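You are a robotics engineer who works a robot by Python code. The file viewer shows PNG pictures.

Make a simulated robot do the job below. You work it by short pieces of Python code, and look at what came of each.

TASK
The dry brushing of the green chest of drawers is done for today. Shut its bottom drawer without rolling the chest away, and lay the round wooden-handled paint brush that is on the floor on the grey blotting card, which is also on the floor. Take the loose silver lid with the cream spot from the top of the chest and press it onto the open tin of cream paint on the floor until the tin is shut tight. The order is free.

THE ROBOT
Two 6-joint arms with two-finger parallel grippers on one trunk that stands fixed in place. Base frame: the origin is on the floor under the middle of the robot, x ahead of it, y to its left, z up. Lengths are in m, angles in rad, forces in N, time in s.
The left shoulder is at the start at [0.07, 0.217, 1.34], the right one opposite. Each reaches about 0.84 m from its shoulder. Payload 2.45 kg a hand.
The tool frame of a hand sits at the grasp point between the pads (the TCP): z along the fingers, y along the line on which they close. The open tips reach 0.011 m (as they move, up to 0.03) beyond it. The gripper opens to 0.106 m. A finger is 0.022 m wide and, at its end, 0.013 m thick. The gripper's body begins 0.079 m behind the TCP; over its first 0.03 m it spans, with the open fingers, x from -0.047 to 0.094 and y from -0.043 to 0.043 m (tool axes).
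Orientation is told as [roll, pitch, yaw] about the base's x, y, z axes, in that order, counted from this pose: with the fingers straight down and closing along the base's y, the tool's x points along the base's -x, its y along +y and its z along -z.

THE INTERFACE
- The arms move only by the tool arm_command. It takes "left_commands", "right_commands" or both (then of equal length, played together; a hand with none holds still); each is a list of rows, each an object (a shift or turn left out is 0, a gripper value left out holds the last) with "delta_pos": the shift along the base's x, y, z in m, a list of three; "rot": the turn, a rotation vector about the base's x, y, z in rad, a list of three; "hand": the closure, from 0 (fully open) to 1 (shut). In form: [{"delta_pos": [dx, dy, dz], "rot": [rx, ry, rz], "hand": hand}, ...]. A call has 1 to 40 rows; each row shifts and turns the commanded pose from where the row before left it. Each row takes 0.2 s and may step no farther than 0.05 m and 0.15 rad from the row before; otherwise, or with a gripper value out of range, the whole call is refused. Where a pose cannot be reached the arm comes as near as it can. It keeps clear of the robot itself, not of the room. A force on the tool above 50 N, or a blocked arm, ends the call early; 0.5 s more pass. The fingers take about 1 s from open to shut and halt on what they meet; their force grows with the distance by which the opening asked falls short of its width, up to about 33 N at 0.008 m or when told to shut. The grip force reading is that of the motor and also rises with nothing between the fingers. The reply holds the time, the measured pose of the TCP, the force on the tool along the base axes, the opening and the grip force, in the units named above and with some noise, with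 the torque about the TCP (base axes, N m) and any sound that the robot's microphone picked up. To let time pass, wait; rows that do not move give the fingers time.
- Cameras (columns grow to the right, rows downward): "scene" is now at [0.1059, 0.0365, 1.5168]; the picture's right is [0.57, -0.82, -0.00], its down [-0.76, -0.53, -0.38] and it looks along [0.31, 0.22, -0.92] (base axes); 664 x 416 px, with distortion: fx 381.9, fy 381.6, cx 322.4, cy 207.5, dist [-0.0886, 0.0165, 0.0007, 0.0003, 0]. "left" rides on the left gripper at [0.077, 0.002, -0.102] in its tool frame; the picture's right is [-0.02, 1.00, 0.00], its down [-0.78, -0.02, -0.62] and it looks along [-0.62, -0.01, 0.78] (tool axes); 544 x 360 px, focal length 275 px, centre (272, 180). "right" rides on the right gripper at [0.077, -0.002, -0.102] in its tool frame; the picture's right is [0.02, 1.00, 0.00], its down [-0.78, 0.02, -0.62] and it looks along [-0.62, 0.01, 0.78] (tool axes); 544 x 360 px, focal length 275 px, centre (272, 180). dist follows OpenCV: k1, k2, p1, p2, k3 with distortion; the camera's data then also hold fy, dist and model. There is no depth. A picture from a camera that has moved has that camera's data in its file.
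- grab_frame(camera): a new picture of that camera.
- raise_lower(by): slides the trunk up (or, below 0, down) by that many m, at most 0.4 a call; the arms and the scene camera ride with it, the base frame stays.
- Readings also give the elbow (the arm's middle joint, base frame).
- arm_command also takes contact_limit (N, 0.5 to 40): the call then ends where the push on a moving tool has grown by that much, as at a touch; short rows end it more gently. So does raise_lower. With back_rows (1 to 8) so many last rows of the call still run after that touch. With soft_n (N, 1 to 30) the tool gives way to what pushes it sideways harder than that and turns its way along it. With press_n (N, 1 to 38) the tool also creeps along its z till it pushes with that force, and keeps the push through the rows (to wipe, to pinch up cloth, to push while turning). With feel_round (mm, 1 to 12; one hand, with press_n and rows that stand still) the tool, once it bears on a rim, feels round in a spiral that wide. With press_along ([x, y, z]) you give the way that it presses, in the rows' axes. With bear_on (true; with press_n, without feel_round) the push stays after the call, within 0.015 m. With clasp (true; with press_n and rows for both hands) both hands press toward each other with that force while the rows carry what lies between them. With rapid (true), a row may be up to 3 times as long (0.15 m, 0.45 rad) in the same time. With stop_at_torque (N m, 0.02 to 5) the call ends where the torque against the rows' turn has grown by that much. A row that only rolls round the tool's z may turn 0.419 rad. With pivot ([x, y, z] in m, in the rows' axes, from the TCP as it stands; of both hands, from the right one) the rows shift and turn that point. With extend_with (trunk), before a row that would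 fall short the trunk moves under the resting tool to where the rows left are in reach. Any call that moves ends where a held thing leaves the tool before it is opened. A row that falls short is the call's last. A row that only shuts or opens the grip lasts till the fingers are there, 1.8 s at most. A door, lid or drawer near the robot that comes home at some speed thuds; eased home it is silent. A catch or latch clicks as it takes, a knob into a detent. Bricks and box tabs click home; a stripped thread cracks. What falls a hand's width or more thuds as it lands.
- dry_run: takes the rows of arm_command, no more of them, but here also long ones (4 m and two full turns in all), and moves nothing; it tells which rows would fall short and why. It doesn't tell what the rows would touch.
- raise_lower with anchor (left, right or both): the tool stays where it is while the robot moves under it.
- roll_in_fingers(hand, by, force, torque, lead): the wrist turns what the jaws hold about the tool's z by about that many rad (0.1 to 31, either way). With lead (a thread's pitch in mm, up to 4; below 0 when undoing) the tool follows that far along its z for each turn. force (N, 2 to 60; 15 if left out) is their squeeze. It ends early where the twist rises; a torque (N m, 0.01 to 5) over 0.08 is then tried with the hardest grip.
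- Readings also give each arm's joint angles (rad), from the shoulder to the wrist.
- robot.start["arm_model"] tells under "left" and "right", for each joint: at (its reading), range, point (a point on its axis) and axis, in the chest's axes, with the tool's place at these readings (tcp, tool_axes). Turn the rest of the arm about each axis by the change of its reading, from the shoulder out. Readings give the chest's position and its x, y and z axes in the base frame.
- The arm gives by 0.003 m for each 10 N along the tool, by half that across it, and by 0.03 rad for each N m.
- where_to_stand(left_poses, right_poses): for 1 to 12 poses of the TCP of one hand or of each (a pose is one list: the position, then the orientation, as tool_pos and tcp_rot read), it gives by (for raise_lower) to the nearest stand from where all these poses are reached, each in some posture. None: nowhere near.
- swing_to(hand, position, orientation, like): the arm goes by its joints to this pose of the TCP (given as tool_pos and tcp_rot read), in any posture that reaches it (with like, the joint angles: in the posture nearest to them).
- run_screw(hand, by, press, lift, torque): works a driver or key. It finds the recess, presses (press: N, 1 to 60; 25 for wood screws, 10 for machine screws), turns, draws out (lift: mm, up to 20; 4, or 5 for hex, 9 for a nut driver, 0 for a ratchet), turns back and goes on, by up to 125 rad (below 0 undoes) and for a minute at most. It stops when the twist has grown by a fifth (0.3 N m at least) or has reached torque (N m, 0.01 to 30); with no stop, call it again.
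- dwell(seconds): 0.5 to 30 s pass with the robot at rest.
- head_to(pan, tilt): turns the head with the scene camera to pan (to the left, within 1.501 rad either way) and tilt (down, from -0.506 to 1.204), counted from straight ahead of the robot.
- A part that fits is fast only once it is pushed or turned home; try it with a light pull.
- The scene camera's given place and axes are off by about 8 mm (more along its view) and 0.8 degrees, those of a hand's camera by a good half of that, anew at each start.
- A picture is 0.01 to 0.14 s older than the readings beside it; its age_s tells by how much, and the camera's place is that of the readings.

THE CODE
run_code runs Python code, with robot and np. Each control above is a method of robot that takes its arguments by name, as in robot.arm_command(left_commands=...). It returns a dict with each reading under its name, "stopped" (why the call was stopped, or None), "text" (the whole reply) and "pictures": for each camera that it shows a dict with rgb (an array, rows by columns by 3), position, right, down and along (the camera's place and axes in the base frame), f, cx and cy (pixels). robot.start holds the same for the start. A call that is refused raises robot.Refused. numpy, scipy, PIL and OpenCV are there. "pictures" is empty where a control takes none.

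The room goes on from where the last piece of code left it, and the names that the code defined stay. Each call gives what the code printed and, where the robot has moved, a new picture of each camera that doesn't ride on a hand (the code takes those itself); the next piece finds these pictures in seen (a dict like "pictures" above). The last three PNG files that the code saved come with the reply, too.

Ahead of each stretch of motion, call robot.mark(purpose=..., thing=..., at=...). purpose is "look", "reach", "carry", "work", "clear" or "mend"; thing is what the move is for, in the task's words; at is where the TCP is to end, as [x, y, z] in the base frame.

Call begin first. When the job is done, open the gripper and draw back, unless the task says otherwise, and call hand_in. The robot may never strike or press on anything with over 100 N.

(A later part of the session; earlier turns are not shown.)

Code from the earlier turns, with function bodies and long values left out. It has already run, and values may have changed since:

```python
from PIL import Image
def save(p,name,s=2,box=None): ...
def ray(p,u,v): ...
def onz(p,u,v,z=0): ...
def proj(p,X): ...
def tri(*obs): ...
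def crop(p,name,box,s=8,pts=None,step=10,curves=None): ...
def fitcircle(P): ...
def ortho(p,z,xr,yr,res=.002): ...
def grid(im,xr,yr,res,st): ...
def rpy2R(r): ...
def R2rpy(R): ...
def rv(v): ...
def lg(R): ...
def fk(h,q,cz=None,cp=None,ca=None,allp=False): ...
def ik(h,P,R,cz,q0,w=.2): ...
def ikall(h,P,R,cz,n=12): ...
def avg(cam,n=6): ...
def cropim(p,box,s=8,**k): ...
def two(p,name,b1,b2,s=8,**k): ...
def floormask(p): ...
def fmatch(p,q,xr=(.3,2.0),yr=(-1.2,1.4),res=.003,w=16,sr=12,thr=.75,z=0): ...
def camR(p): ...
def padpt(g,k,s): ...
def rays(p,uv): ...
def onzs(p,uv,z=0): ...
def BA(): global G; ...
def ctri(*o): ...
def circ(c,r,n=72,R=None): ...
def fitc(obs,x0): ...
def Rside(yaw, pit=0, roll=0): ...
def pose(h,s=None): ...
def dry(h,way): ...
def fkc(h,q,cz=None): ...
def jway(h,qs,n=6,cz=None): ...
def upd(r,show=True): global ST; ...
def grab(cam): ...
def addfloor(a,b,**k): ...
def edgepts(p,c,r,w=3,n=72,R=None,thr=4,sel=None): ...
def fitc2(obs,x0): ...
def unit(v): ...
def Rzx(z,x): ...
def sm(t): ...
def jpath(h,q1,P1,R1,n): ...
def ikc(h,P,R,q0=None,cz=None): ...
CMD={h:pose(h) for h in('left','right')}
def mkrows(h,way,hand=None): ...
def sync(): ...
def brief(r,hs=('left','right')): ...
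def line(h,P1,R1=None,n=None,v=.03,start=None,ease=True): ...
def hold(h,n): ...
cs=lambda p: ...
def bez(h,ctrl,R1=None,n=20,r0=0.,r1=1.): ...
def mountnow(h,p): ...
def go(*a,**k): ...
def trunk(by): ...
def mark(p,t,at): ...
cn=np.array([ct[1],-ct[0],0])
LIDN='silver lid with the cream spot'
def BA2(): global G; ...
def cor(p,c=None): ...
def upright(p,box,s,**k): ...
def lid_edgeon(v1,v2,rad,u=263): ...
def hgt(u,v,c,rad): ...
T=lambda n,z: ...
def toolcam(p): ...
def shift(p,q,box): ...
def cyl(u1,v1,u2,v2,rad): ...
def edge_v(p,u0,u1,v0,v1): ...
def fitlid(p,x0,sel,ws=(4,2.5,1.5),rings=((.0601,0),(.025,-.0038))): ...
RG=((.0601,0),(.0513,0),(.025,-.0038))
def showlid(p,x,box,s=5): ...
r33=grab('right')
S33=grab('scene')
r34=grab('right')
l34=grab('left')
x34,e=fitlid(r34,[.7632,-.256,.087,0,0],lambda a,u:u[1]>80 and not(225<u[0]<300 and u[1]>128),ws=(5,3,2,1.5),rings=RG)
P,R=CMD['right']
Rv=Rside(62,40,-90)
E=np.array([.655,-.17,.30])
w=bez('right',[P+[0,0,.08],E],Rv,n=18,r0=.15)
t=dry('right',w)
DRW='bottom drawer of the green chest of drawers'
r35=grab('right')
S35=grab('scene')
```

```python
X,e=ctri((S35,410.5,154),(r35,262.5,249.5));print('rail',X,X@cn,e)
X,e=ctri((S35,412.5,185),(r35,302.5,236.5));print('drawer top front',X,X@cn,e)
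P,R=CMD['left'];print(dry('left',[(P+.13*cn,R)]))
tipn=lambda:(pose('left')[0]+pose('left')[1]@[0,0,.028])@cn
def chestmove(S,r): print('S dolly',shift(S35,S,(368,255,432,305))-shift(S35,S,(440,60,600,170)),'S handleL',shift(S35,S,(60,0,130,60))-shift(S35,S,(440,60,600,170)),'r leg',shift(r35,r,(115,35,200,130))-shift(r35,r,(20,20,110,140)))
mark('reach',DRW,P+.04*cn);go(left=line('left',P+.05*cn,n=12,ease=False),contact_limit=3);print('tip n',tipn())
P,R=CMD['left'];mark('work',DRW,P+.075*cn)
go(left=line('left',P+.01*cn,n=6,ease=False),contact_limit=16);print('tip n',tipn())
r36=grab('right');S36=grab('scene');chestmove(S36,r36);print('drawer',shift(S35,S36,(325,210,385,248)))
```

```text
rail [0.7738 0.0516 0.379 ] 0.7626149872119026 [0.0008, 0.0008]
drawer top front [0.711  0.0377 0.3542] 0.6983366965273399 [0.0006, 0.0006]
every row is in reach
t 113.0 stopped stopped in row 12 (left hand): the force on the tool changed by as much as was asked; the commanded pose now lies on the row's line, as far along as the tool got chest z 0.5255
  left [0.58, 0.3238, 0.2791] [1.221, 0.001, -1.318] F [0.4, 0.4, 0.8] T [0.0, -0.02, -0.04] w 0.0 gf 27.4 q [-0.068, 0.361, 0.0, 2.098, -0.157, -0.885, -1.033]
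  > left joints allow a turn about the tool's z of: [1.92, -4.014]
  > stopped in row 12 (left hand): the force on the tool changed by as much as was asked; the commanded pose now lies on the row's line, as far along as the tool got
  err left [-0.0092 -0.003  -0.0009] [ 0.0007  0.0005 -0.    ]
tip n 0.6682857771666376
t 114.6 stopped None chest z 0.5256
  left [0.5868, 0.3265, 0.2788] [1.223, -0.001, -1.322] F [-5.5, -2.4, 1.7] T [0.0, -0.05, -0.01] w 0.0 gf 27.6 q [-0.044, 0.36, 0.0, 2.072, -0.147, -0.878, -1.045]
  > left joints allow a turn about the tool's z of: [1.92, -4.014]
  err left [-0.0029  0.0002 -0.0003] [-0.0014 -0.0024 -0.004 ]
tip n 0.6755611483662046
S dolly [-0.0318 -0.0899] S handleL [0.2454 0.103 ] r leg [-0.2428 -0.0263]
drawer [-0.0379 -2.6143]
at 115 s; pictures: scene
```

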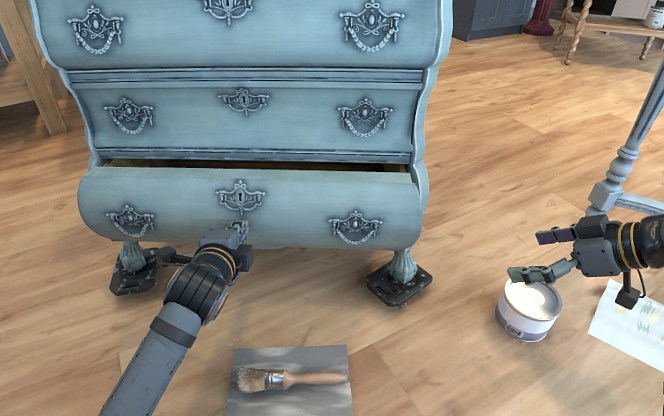

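```python
P,R=CMD['left']
go(left=line('left',P+.04*cn,n=12,ease=False),contact_limit=5);print('tip n',tipn())
r37=grab('right');S37=grab('scene');chestmove(S37,r37)
Image.fromarray(np.rot90(cropim(r37,(100,0,460,300),4,step=50),2)).save('a.png');crop(S37,'b.png',(60,120,450,320),4,step=20)
```

```text
t 117.4 stopped None chest z 0.5256
  left [0.6267, 0.3363, 0.2809] [1.223, -0.001, -1.322] F [-5.1, -2.6, 2.9] T [0.0, -0.08, -0.06] w 0.0 gf 26.9 q [0.086, 0.33, 0.0, 1.925, -0.113, -0.846, -1.108]
  > left joints allow a turn about the tool's z of: [1.745, -4.014]
  err left [-0.0007  0.0001  0.0019] [-0.0009 -0.0016 -0.0026]
tip n 0.7166455202720662
S dolly [ 0.027  -0.1017] S handleL [0.1216 0.1357] r leg [-0.3168 -0.0086]
at 117 s; pictures: scene, a.png, b.png
```

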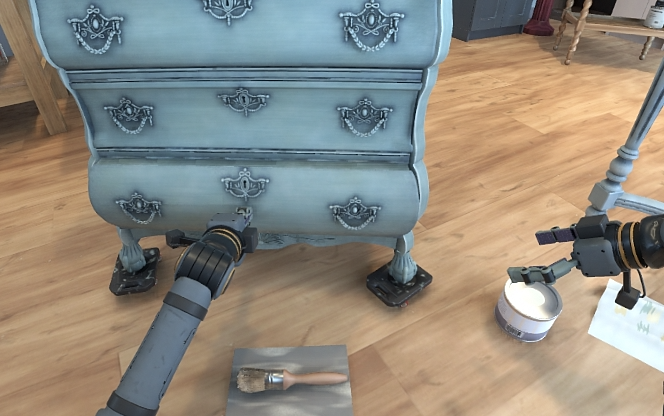

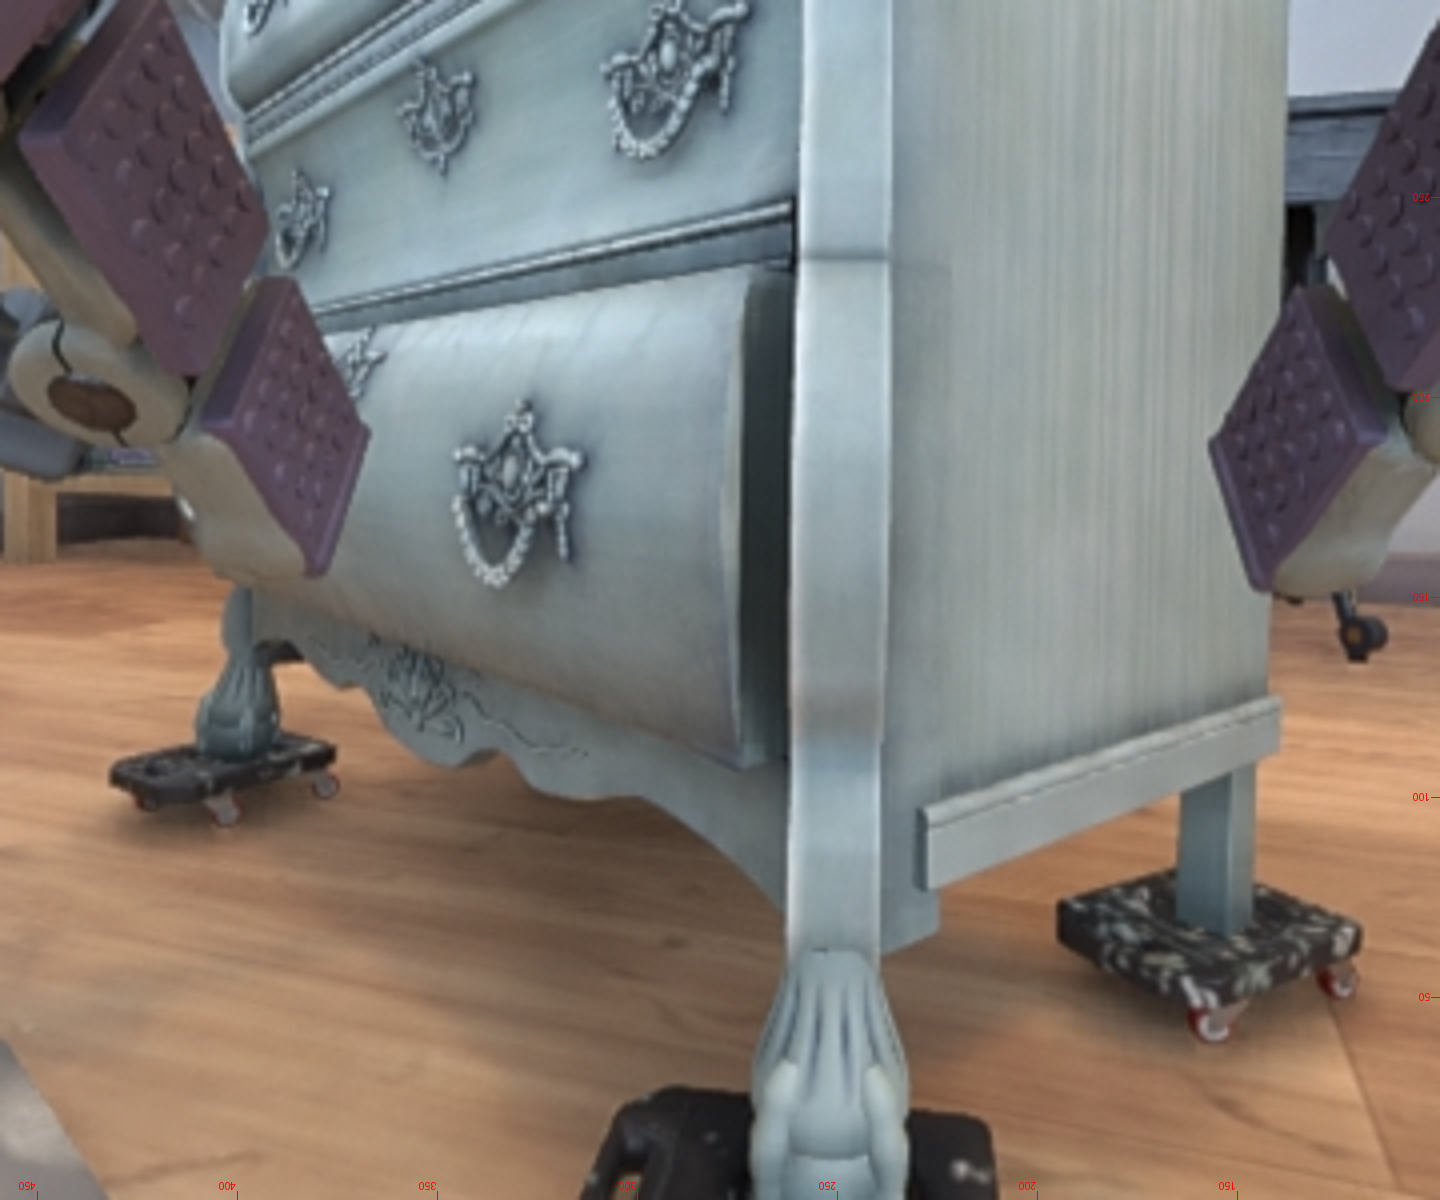

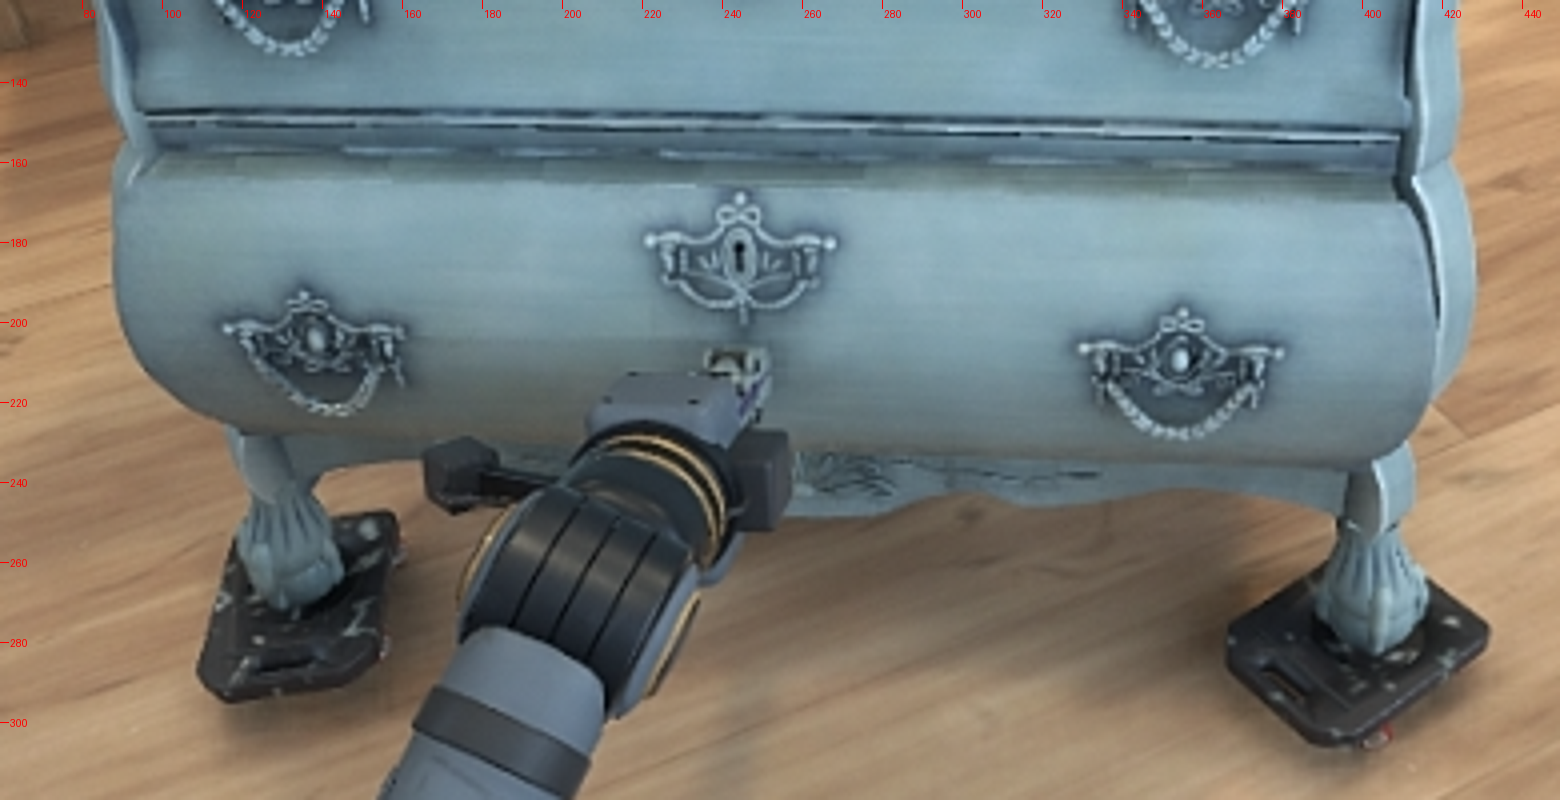

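```python
P,R=CMD['left']
go(left=line('left',P+.025*cn,n=18,ease=False),contact_limit=4);print('tip n',tipn())
r38=grab('right');S38=grab('scene');chestmove(S38,r38)
Image.fromarray(np.rot90(cropim(r38,(100,0,460,360),4,step=50),2)).save('a.png');crop(S38,'b.png',(40,40,460,320),4,step=20)
```

```text
t 121.7 stopped stopped in row 18 (left hand): the force on the tool changed by as much as was asked; the commanded pose now lies on the row's line, as far along as the tool got chest z 0.5255
  left [0.6473, 0.3415, 0.2786] [1.222, 0.0, -1.32] F [-2.3, 0.5, -0.3] T [0.0, 0.0, -0.02] w 0.0 gf 27.3 q [0.157, 0.312, 0.0, 1.84, -0.101, -0.827, -1.141]
  > left joints allow a turn about the tool's z of: [1.745, -4.014]
  > stopped in row 18 (left hand): the force on the tool changed by as much as was asked; the commanded pose now lies on the row's line, as far along as the tool got
  err left [-0.0041 -0.0009 -0.0011] [0.0001 0.0002 0.0003]
tip n 0.7378820769230696
S dolly [-0.0526 -0.0491] S handleL [-0.1647 -0.0125] r leg [-0.1108 -0.0031]
at 122 s; pictures: scene, a.png, b.png
```

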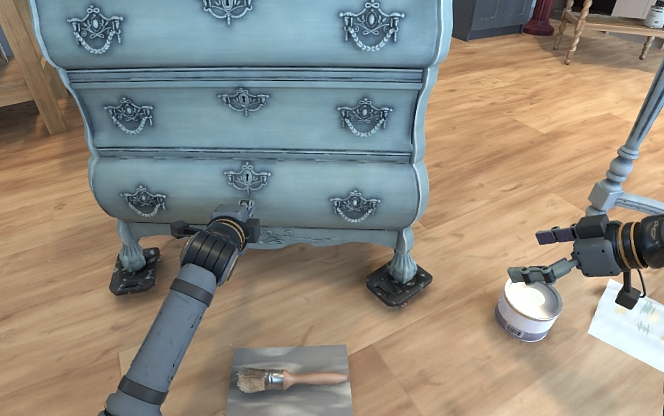

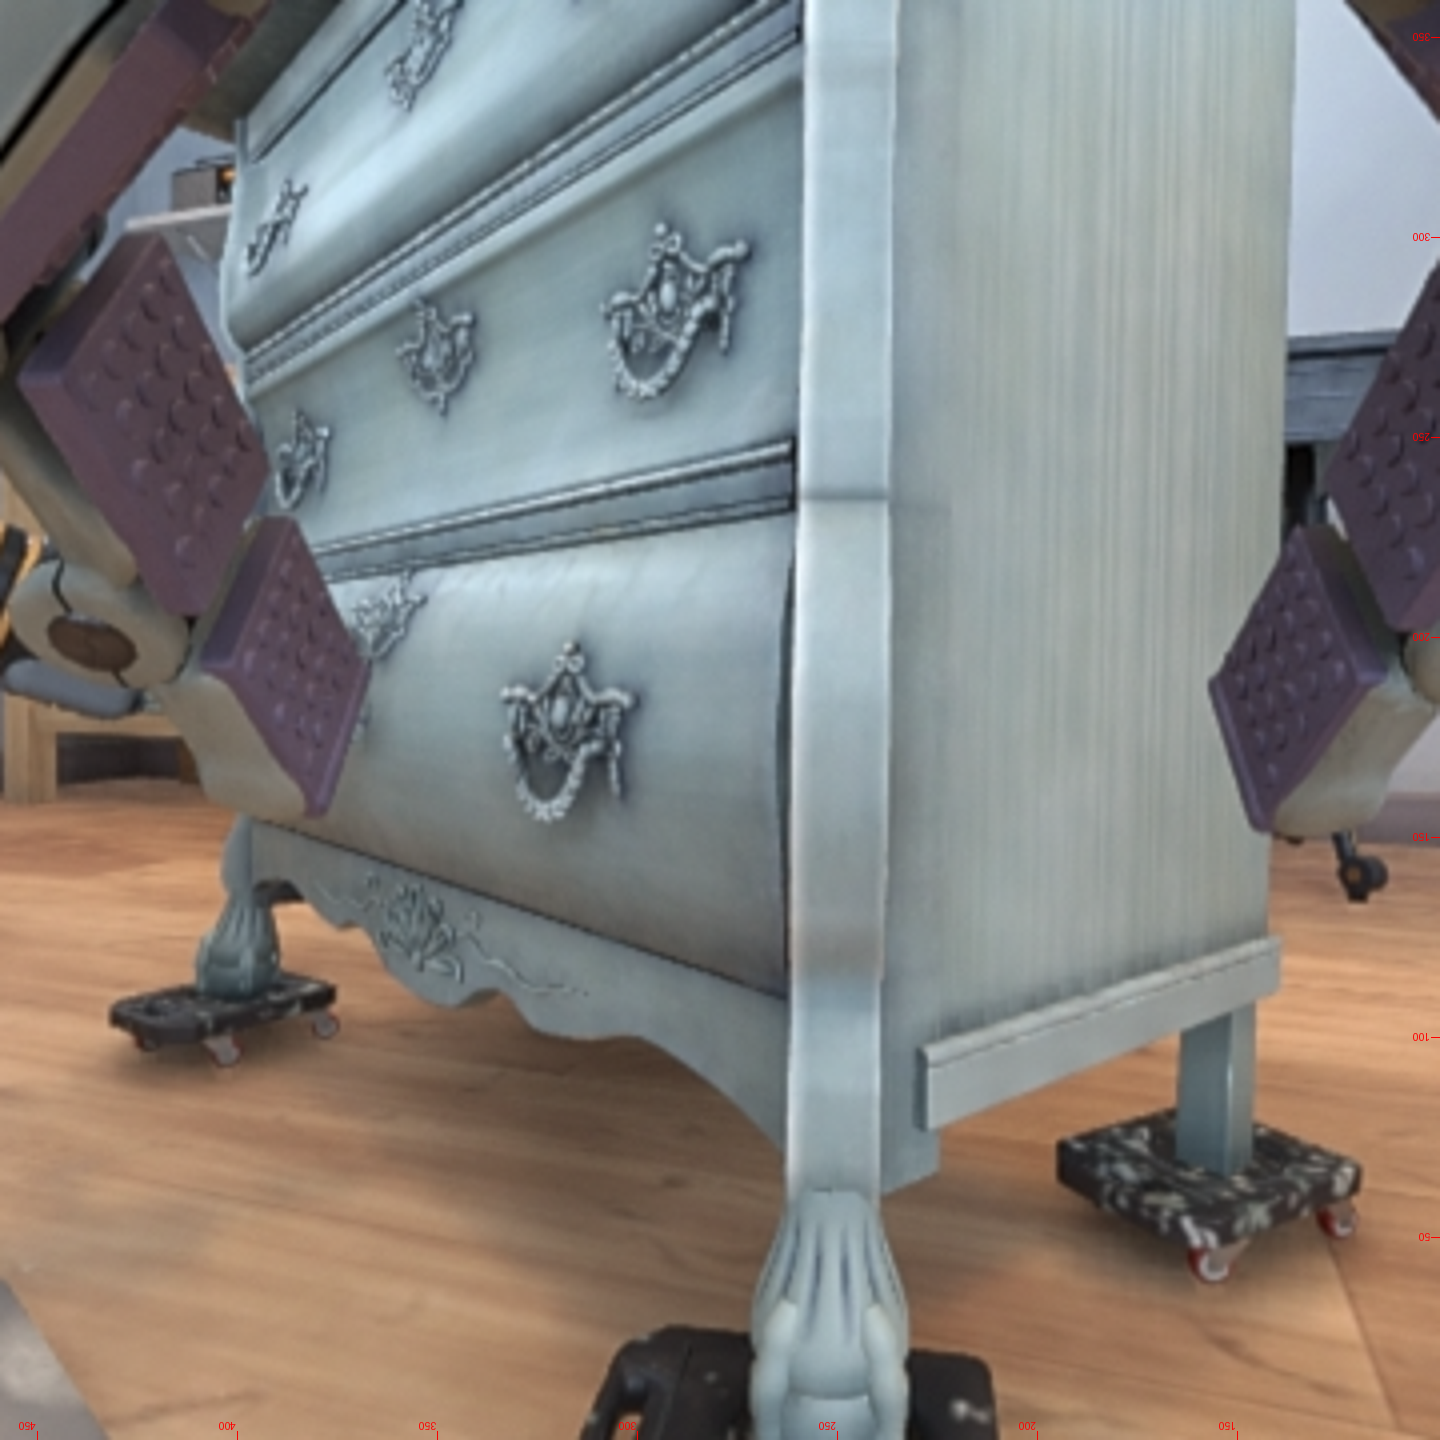

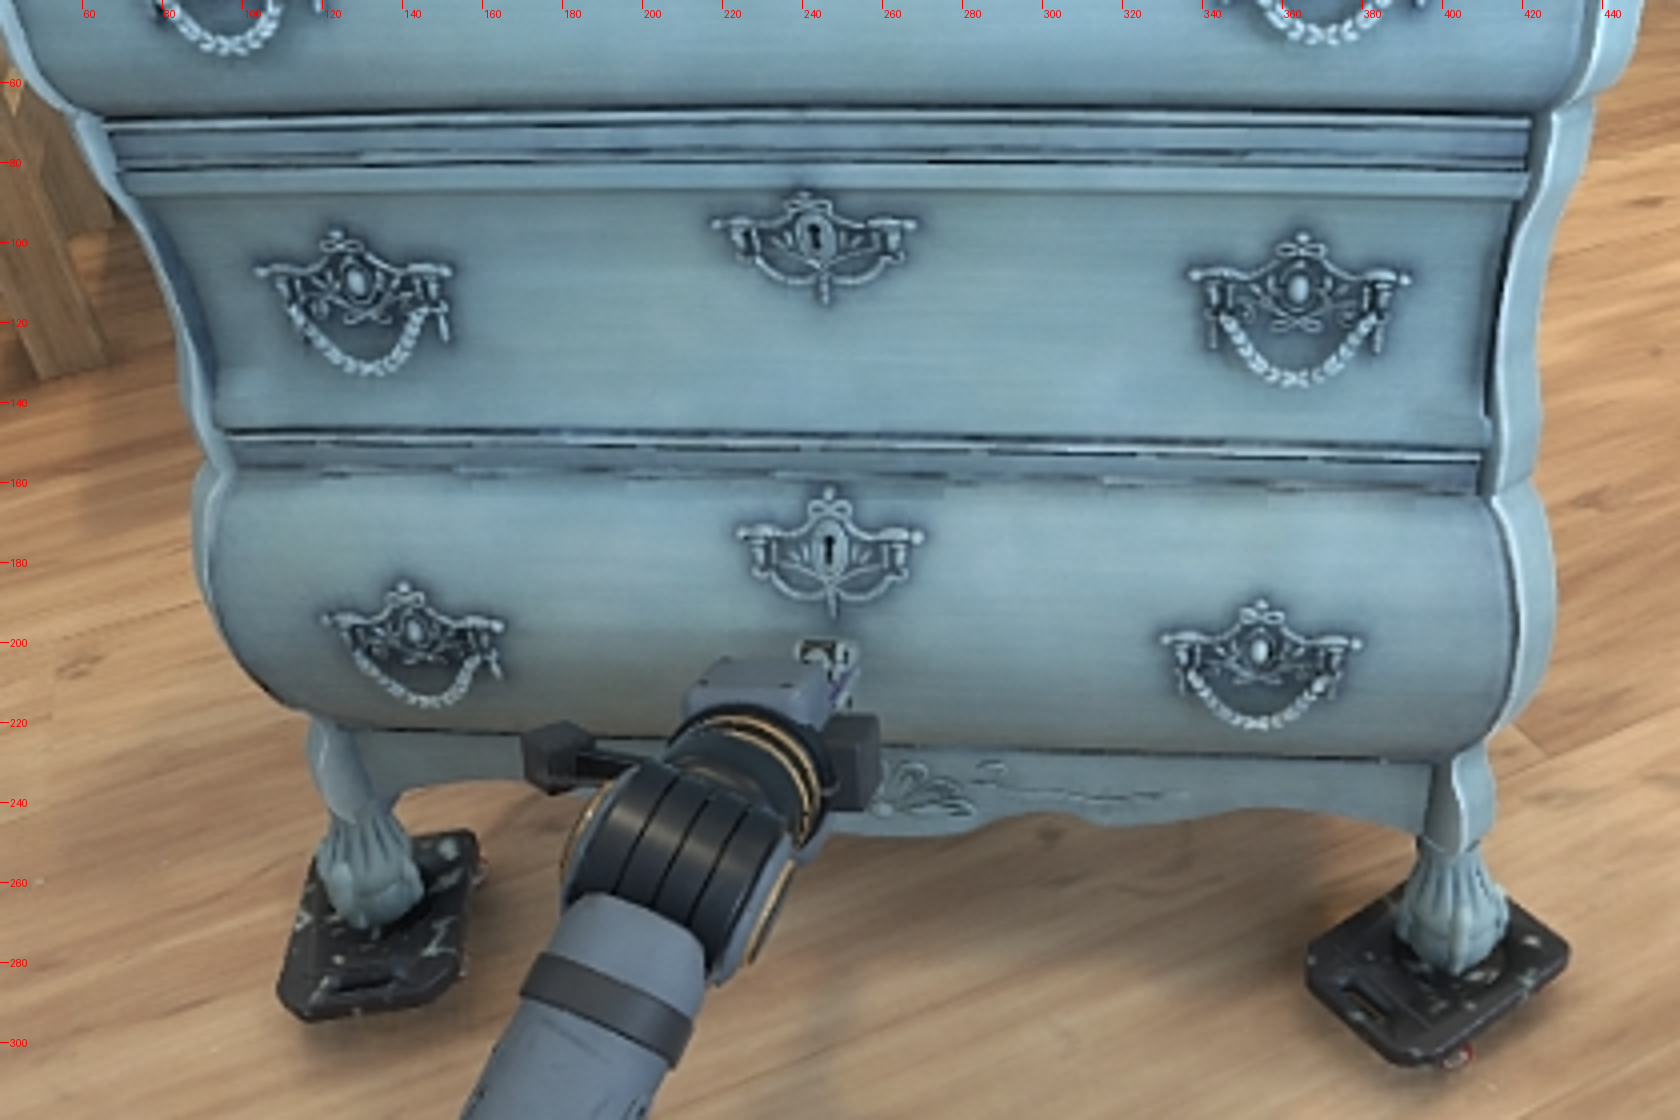

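```python
P,R=CMD['left']
go(left=line('left',P+.004*cn,n=5,ease=False),contact_limit=12);print('tip n',tipn())
r39=grab('right');S39=grab('scene');chestmove(S39,r39)
print('drawer vs carcass px',shift(r38,r39,(298,150,338,202))-shift(r38,r39,(270,255,312,305)),' (21 mm was',shift(r37,r37,(310,150,350,202))*0+12,'px)')
```

```text
t 122.9 stopped None chest z 0.5255
  left [0.6475, 0.3416, 0.2786] [1.222, 0.0, -1.32] F [-10.4, -1.1, -0.1] T [-0.02, 0.02, -0.02] w 0.0 gf 27.5 q [0.159, 0.312, 0.0, 1.836, -0.101, -0.827, -1.141]
  > left joints allow a turn about the tool's z of: [1.745, -4.014]
  err left [-0.0037 -0.0009  0.    ] [0. 0. 0.]
tip n 0.7381005727722434
S dolly [ 0.0226 -0.1705] S handleL [0.2965 0.0719] r leg [-0.2567 -0.0164]
drawer vs carcass px [-0.0256  0.1283]  (21 mm was [12. 12.] px)
at 123 s; pictures: scene
```

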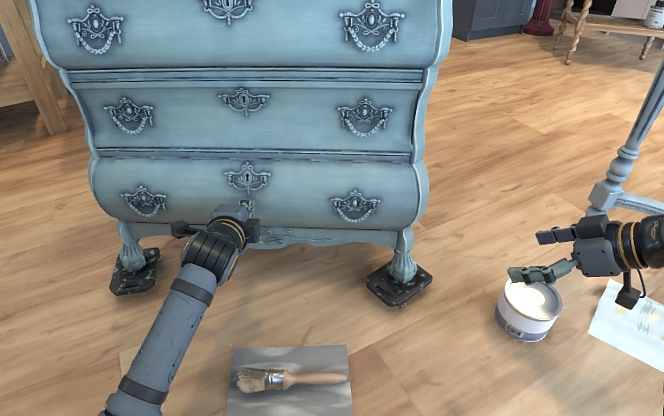

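```python
P,R=CMD['left'];E=P-.10*cn+[0,0,.015]
w=bez('left',[P-.04*cn,E],n=10);t=dry('left',w);print(t)
if t.startswith('every'):
    mark('clear',DRW,E);go(left=w,lh=[1,1,1,.8,.6,.4,.2,0,0,0])
r40=grab('right');S40=grab('scene');l40=grab('left');chestmove(S40,r40)
print('drawer vs carcass px',shift(r38,r40,(298,150,338,202))-shift(r38,r40,(270,255,312,305)))
save(S40,'a.png',2.5);crop(S40,'b.png',(480,260,580,355),9)
print('paper corner',onz(cor(S40),588,333,0))
```

```text
every row is in reach
t 125.5 stopped None chest z 0.5255
  left [0.5543, 0.3175, 0.2941] [1.22, -0.002, -1.32] F [0.2, 0.5, 0.2] T [0.01, 0.0, -0.03] w 0.1057 gf 0.1 q [-0.136, 0.405, 0.0, 2.218, -0.161, -0.949, -0.99]
  > left joints allow a turn about the tool's z of: [1.92, -4.014]
  err left [0.0013 0.     0.0005] [-0.0024  0.0014 -0.    ]
S dolly [-0.0736 -0.1337] S handleL [ 0.0698 -0.0133] r leg [-0.079  0.01 ]
drawer vs carcass px [0.0185 0.0785]
paper corner [ 0.7662 -0.4066  0.    ]
at 125 s; pictures: scene, a.png, b.png
```

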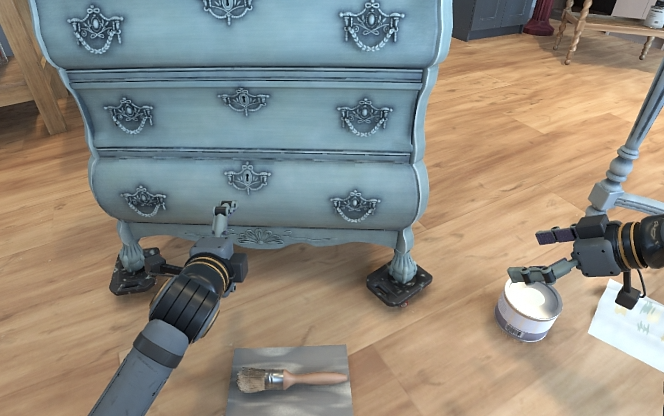

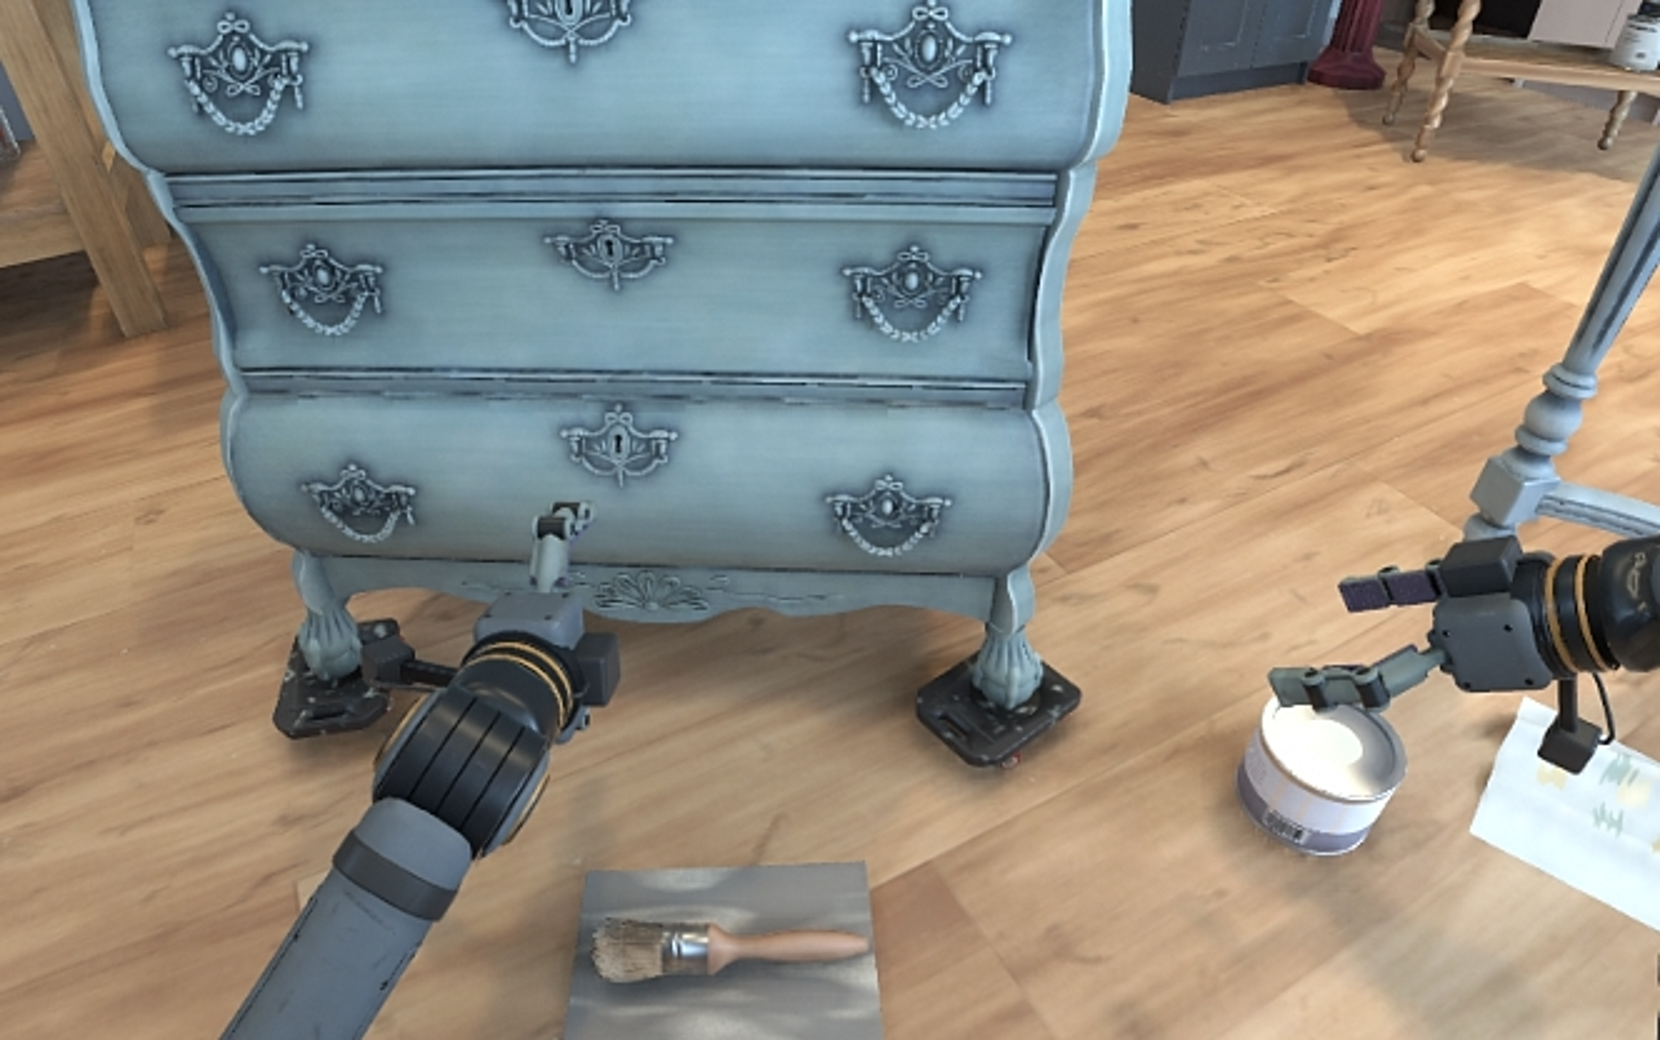

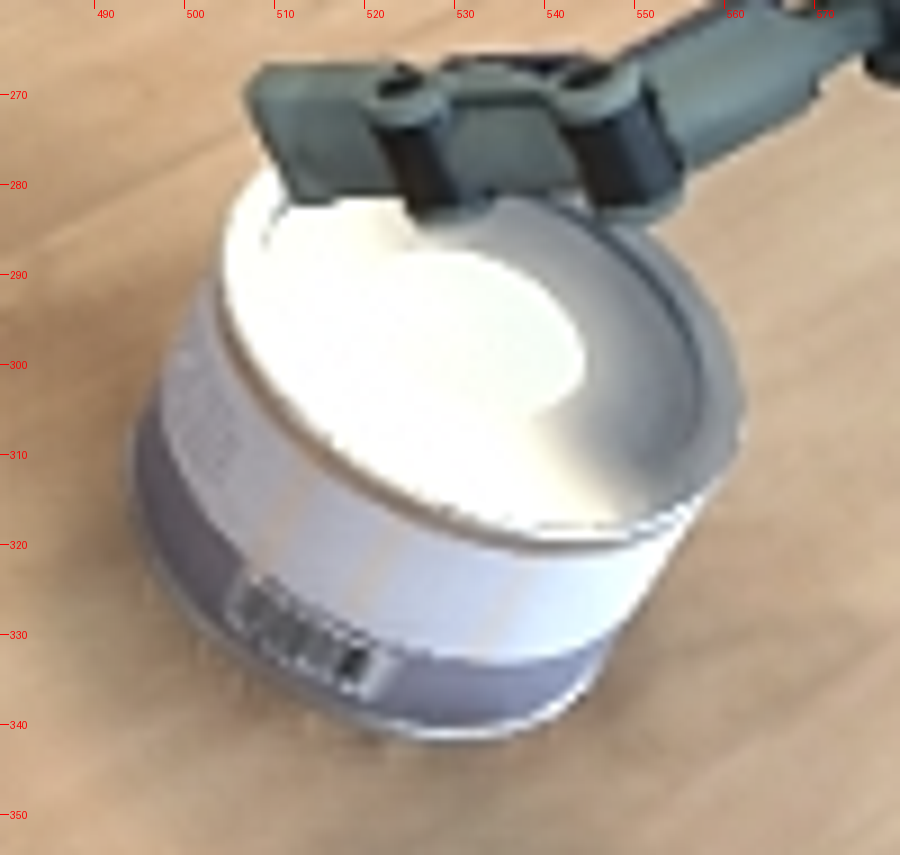

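Request:
hand_in()

```text
Handed in.
```

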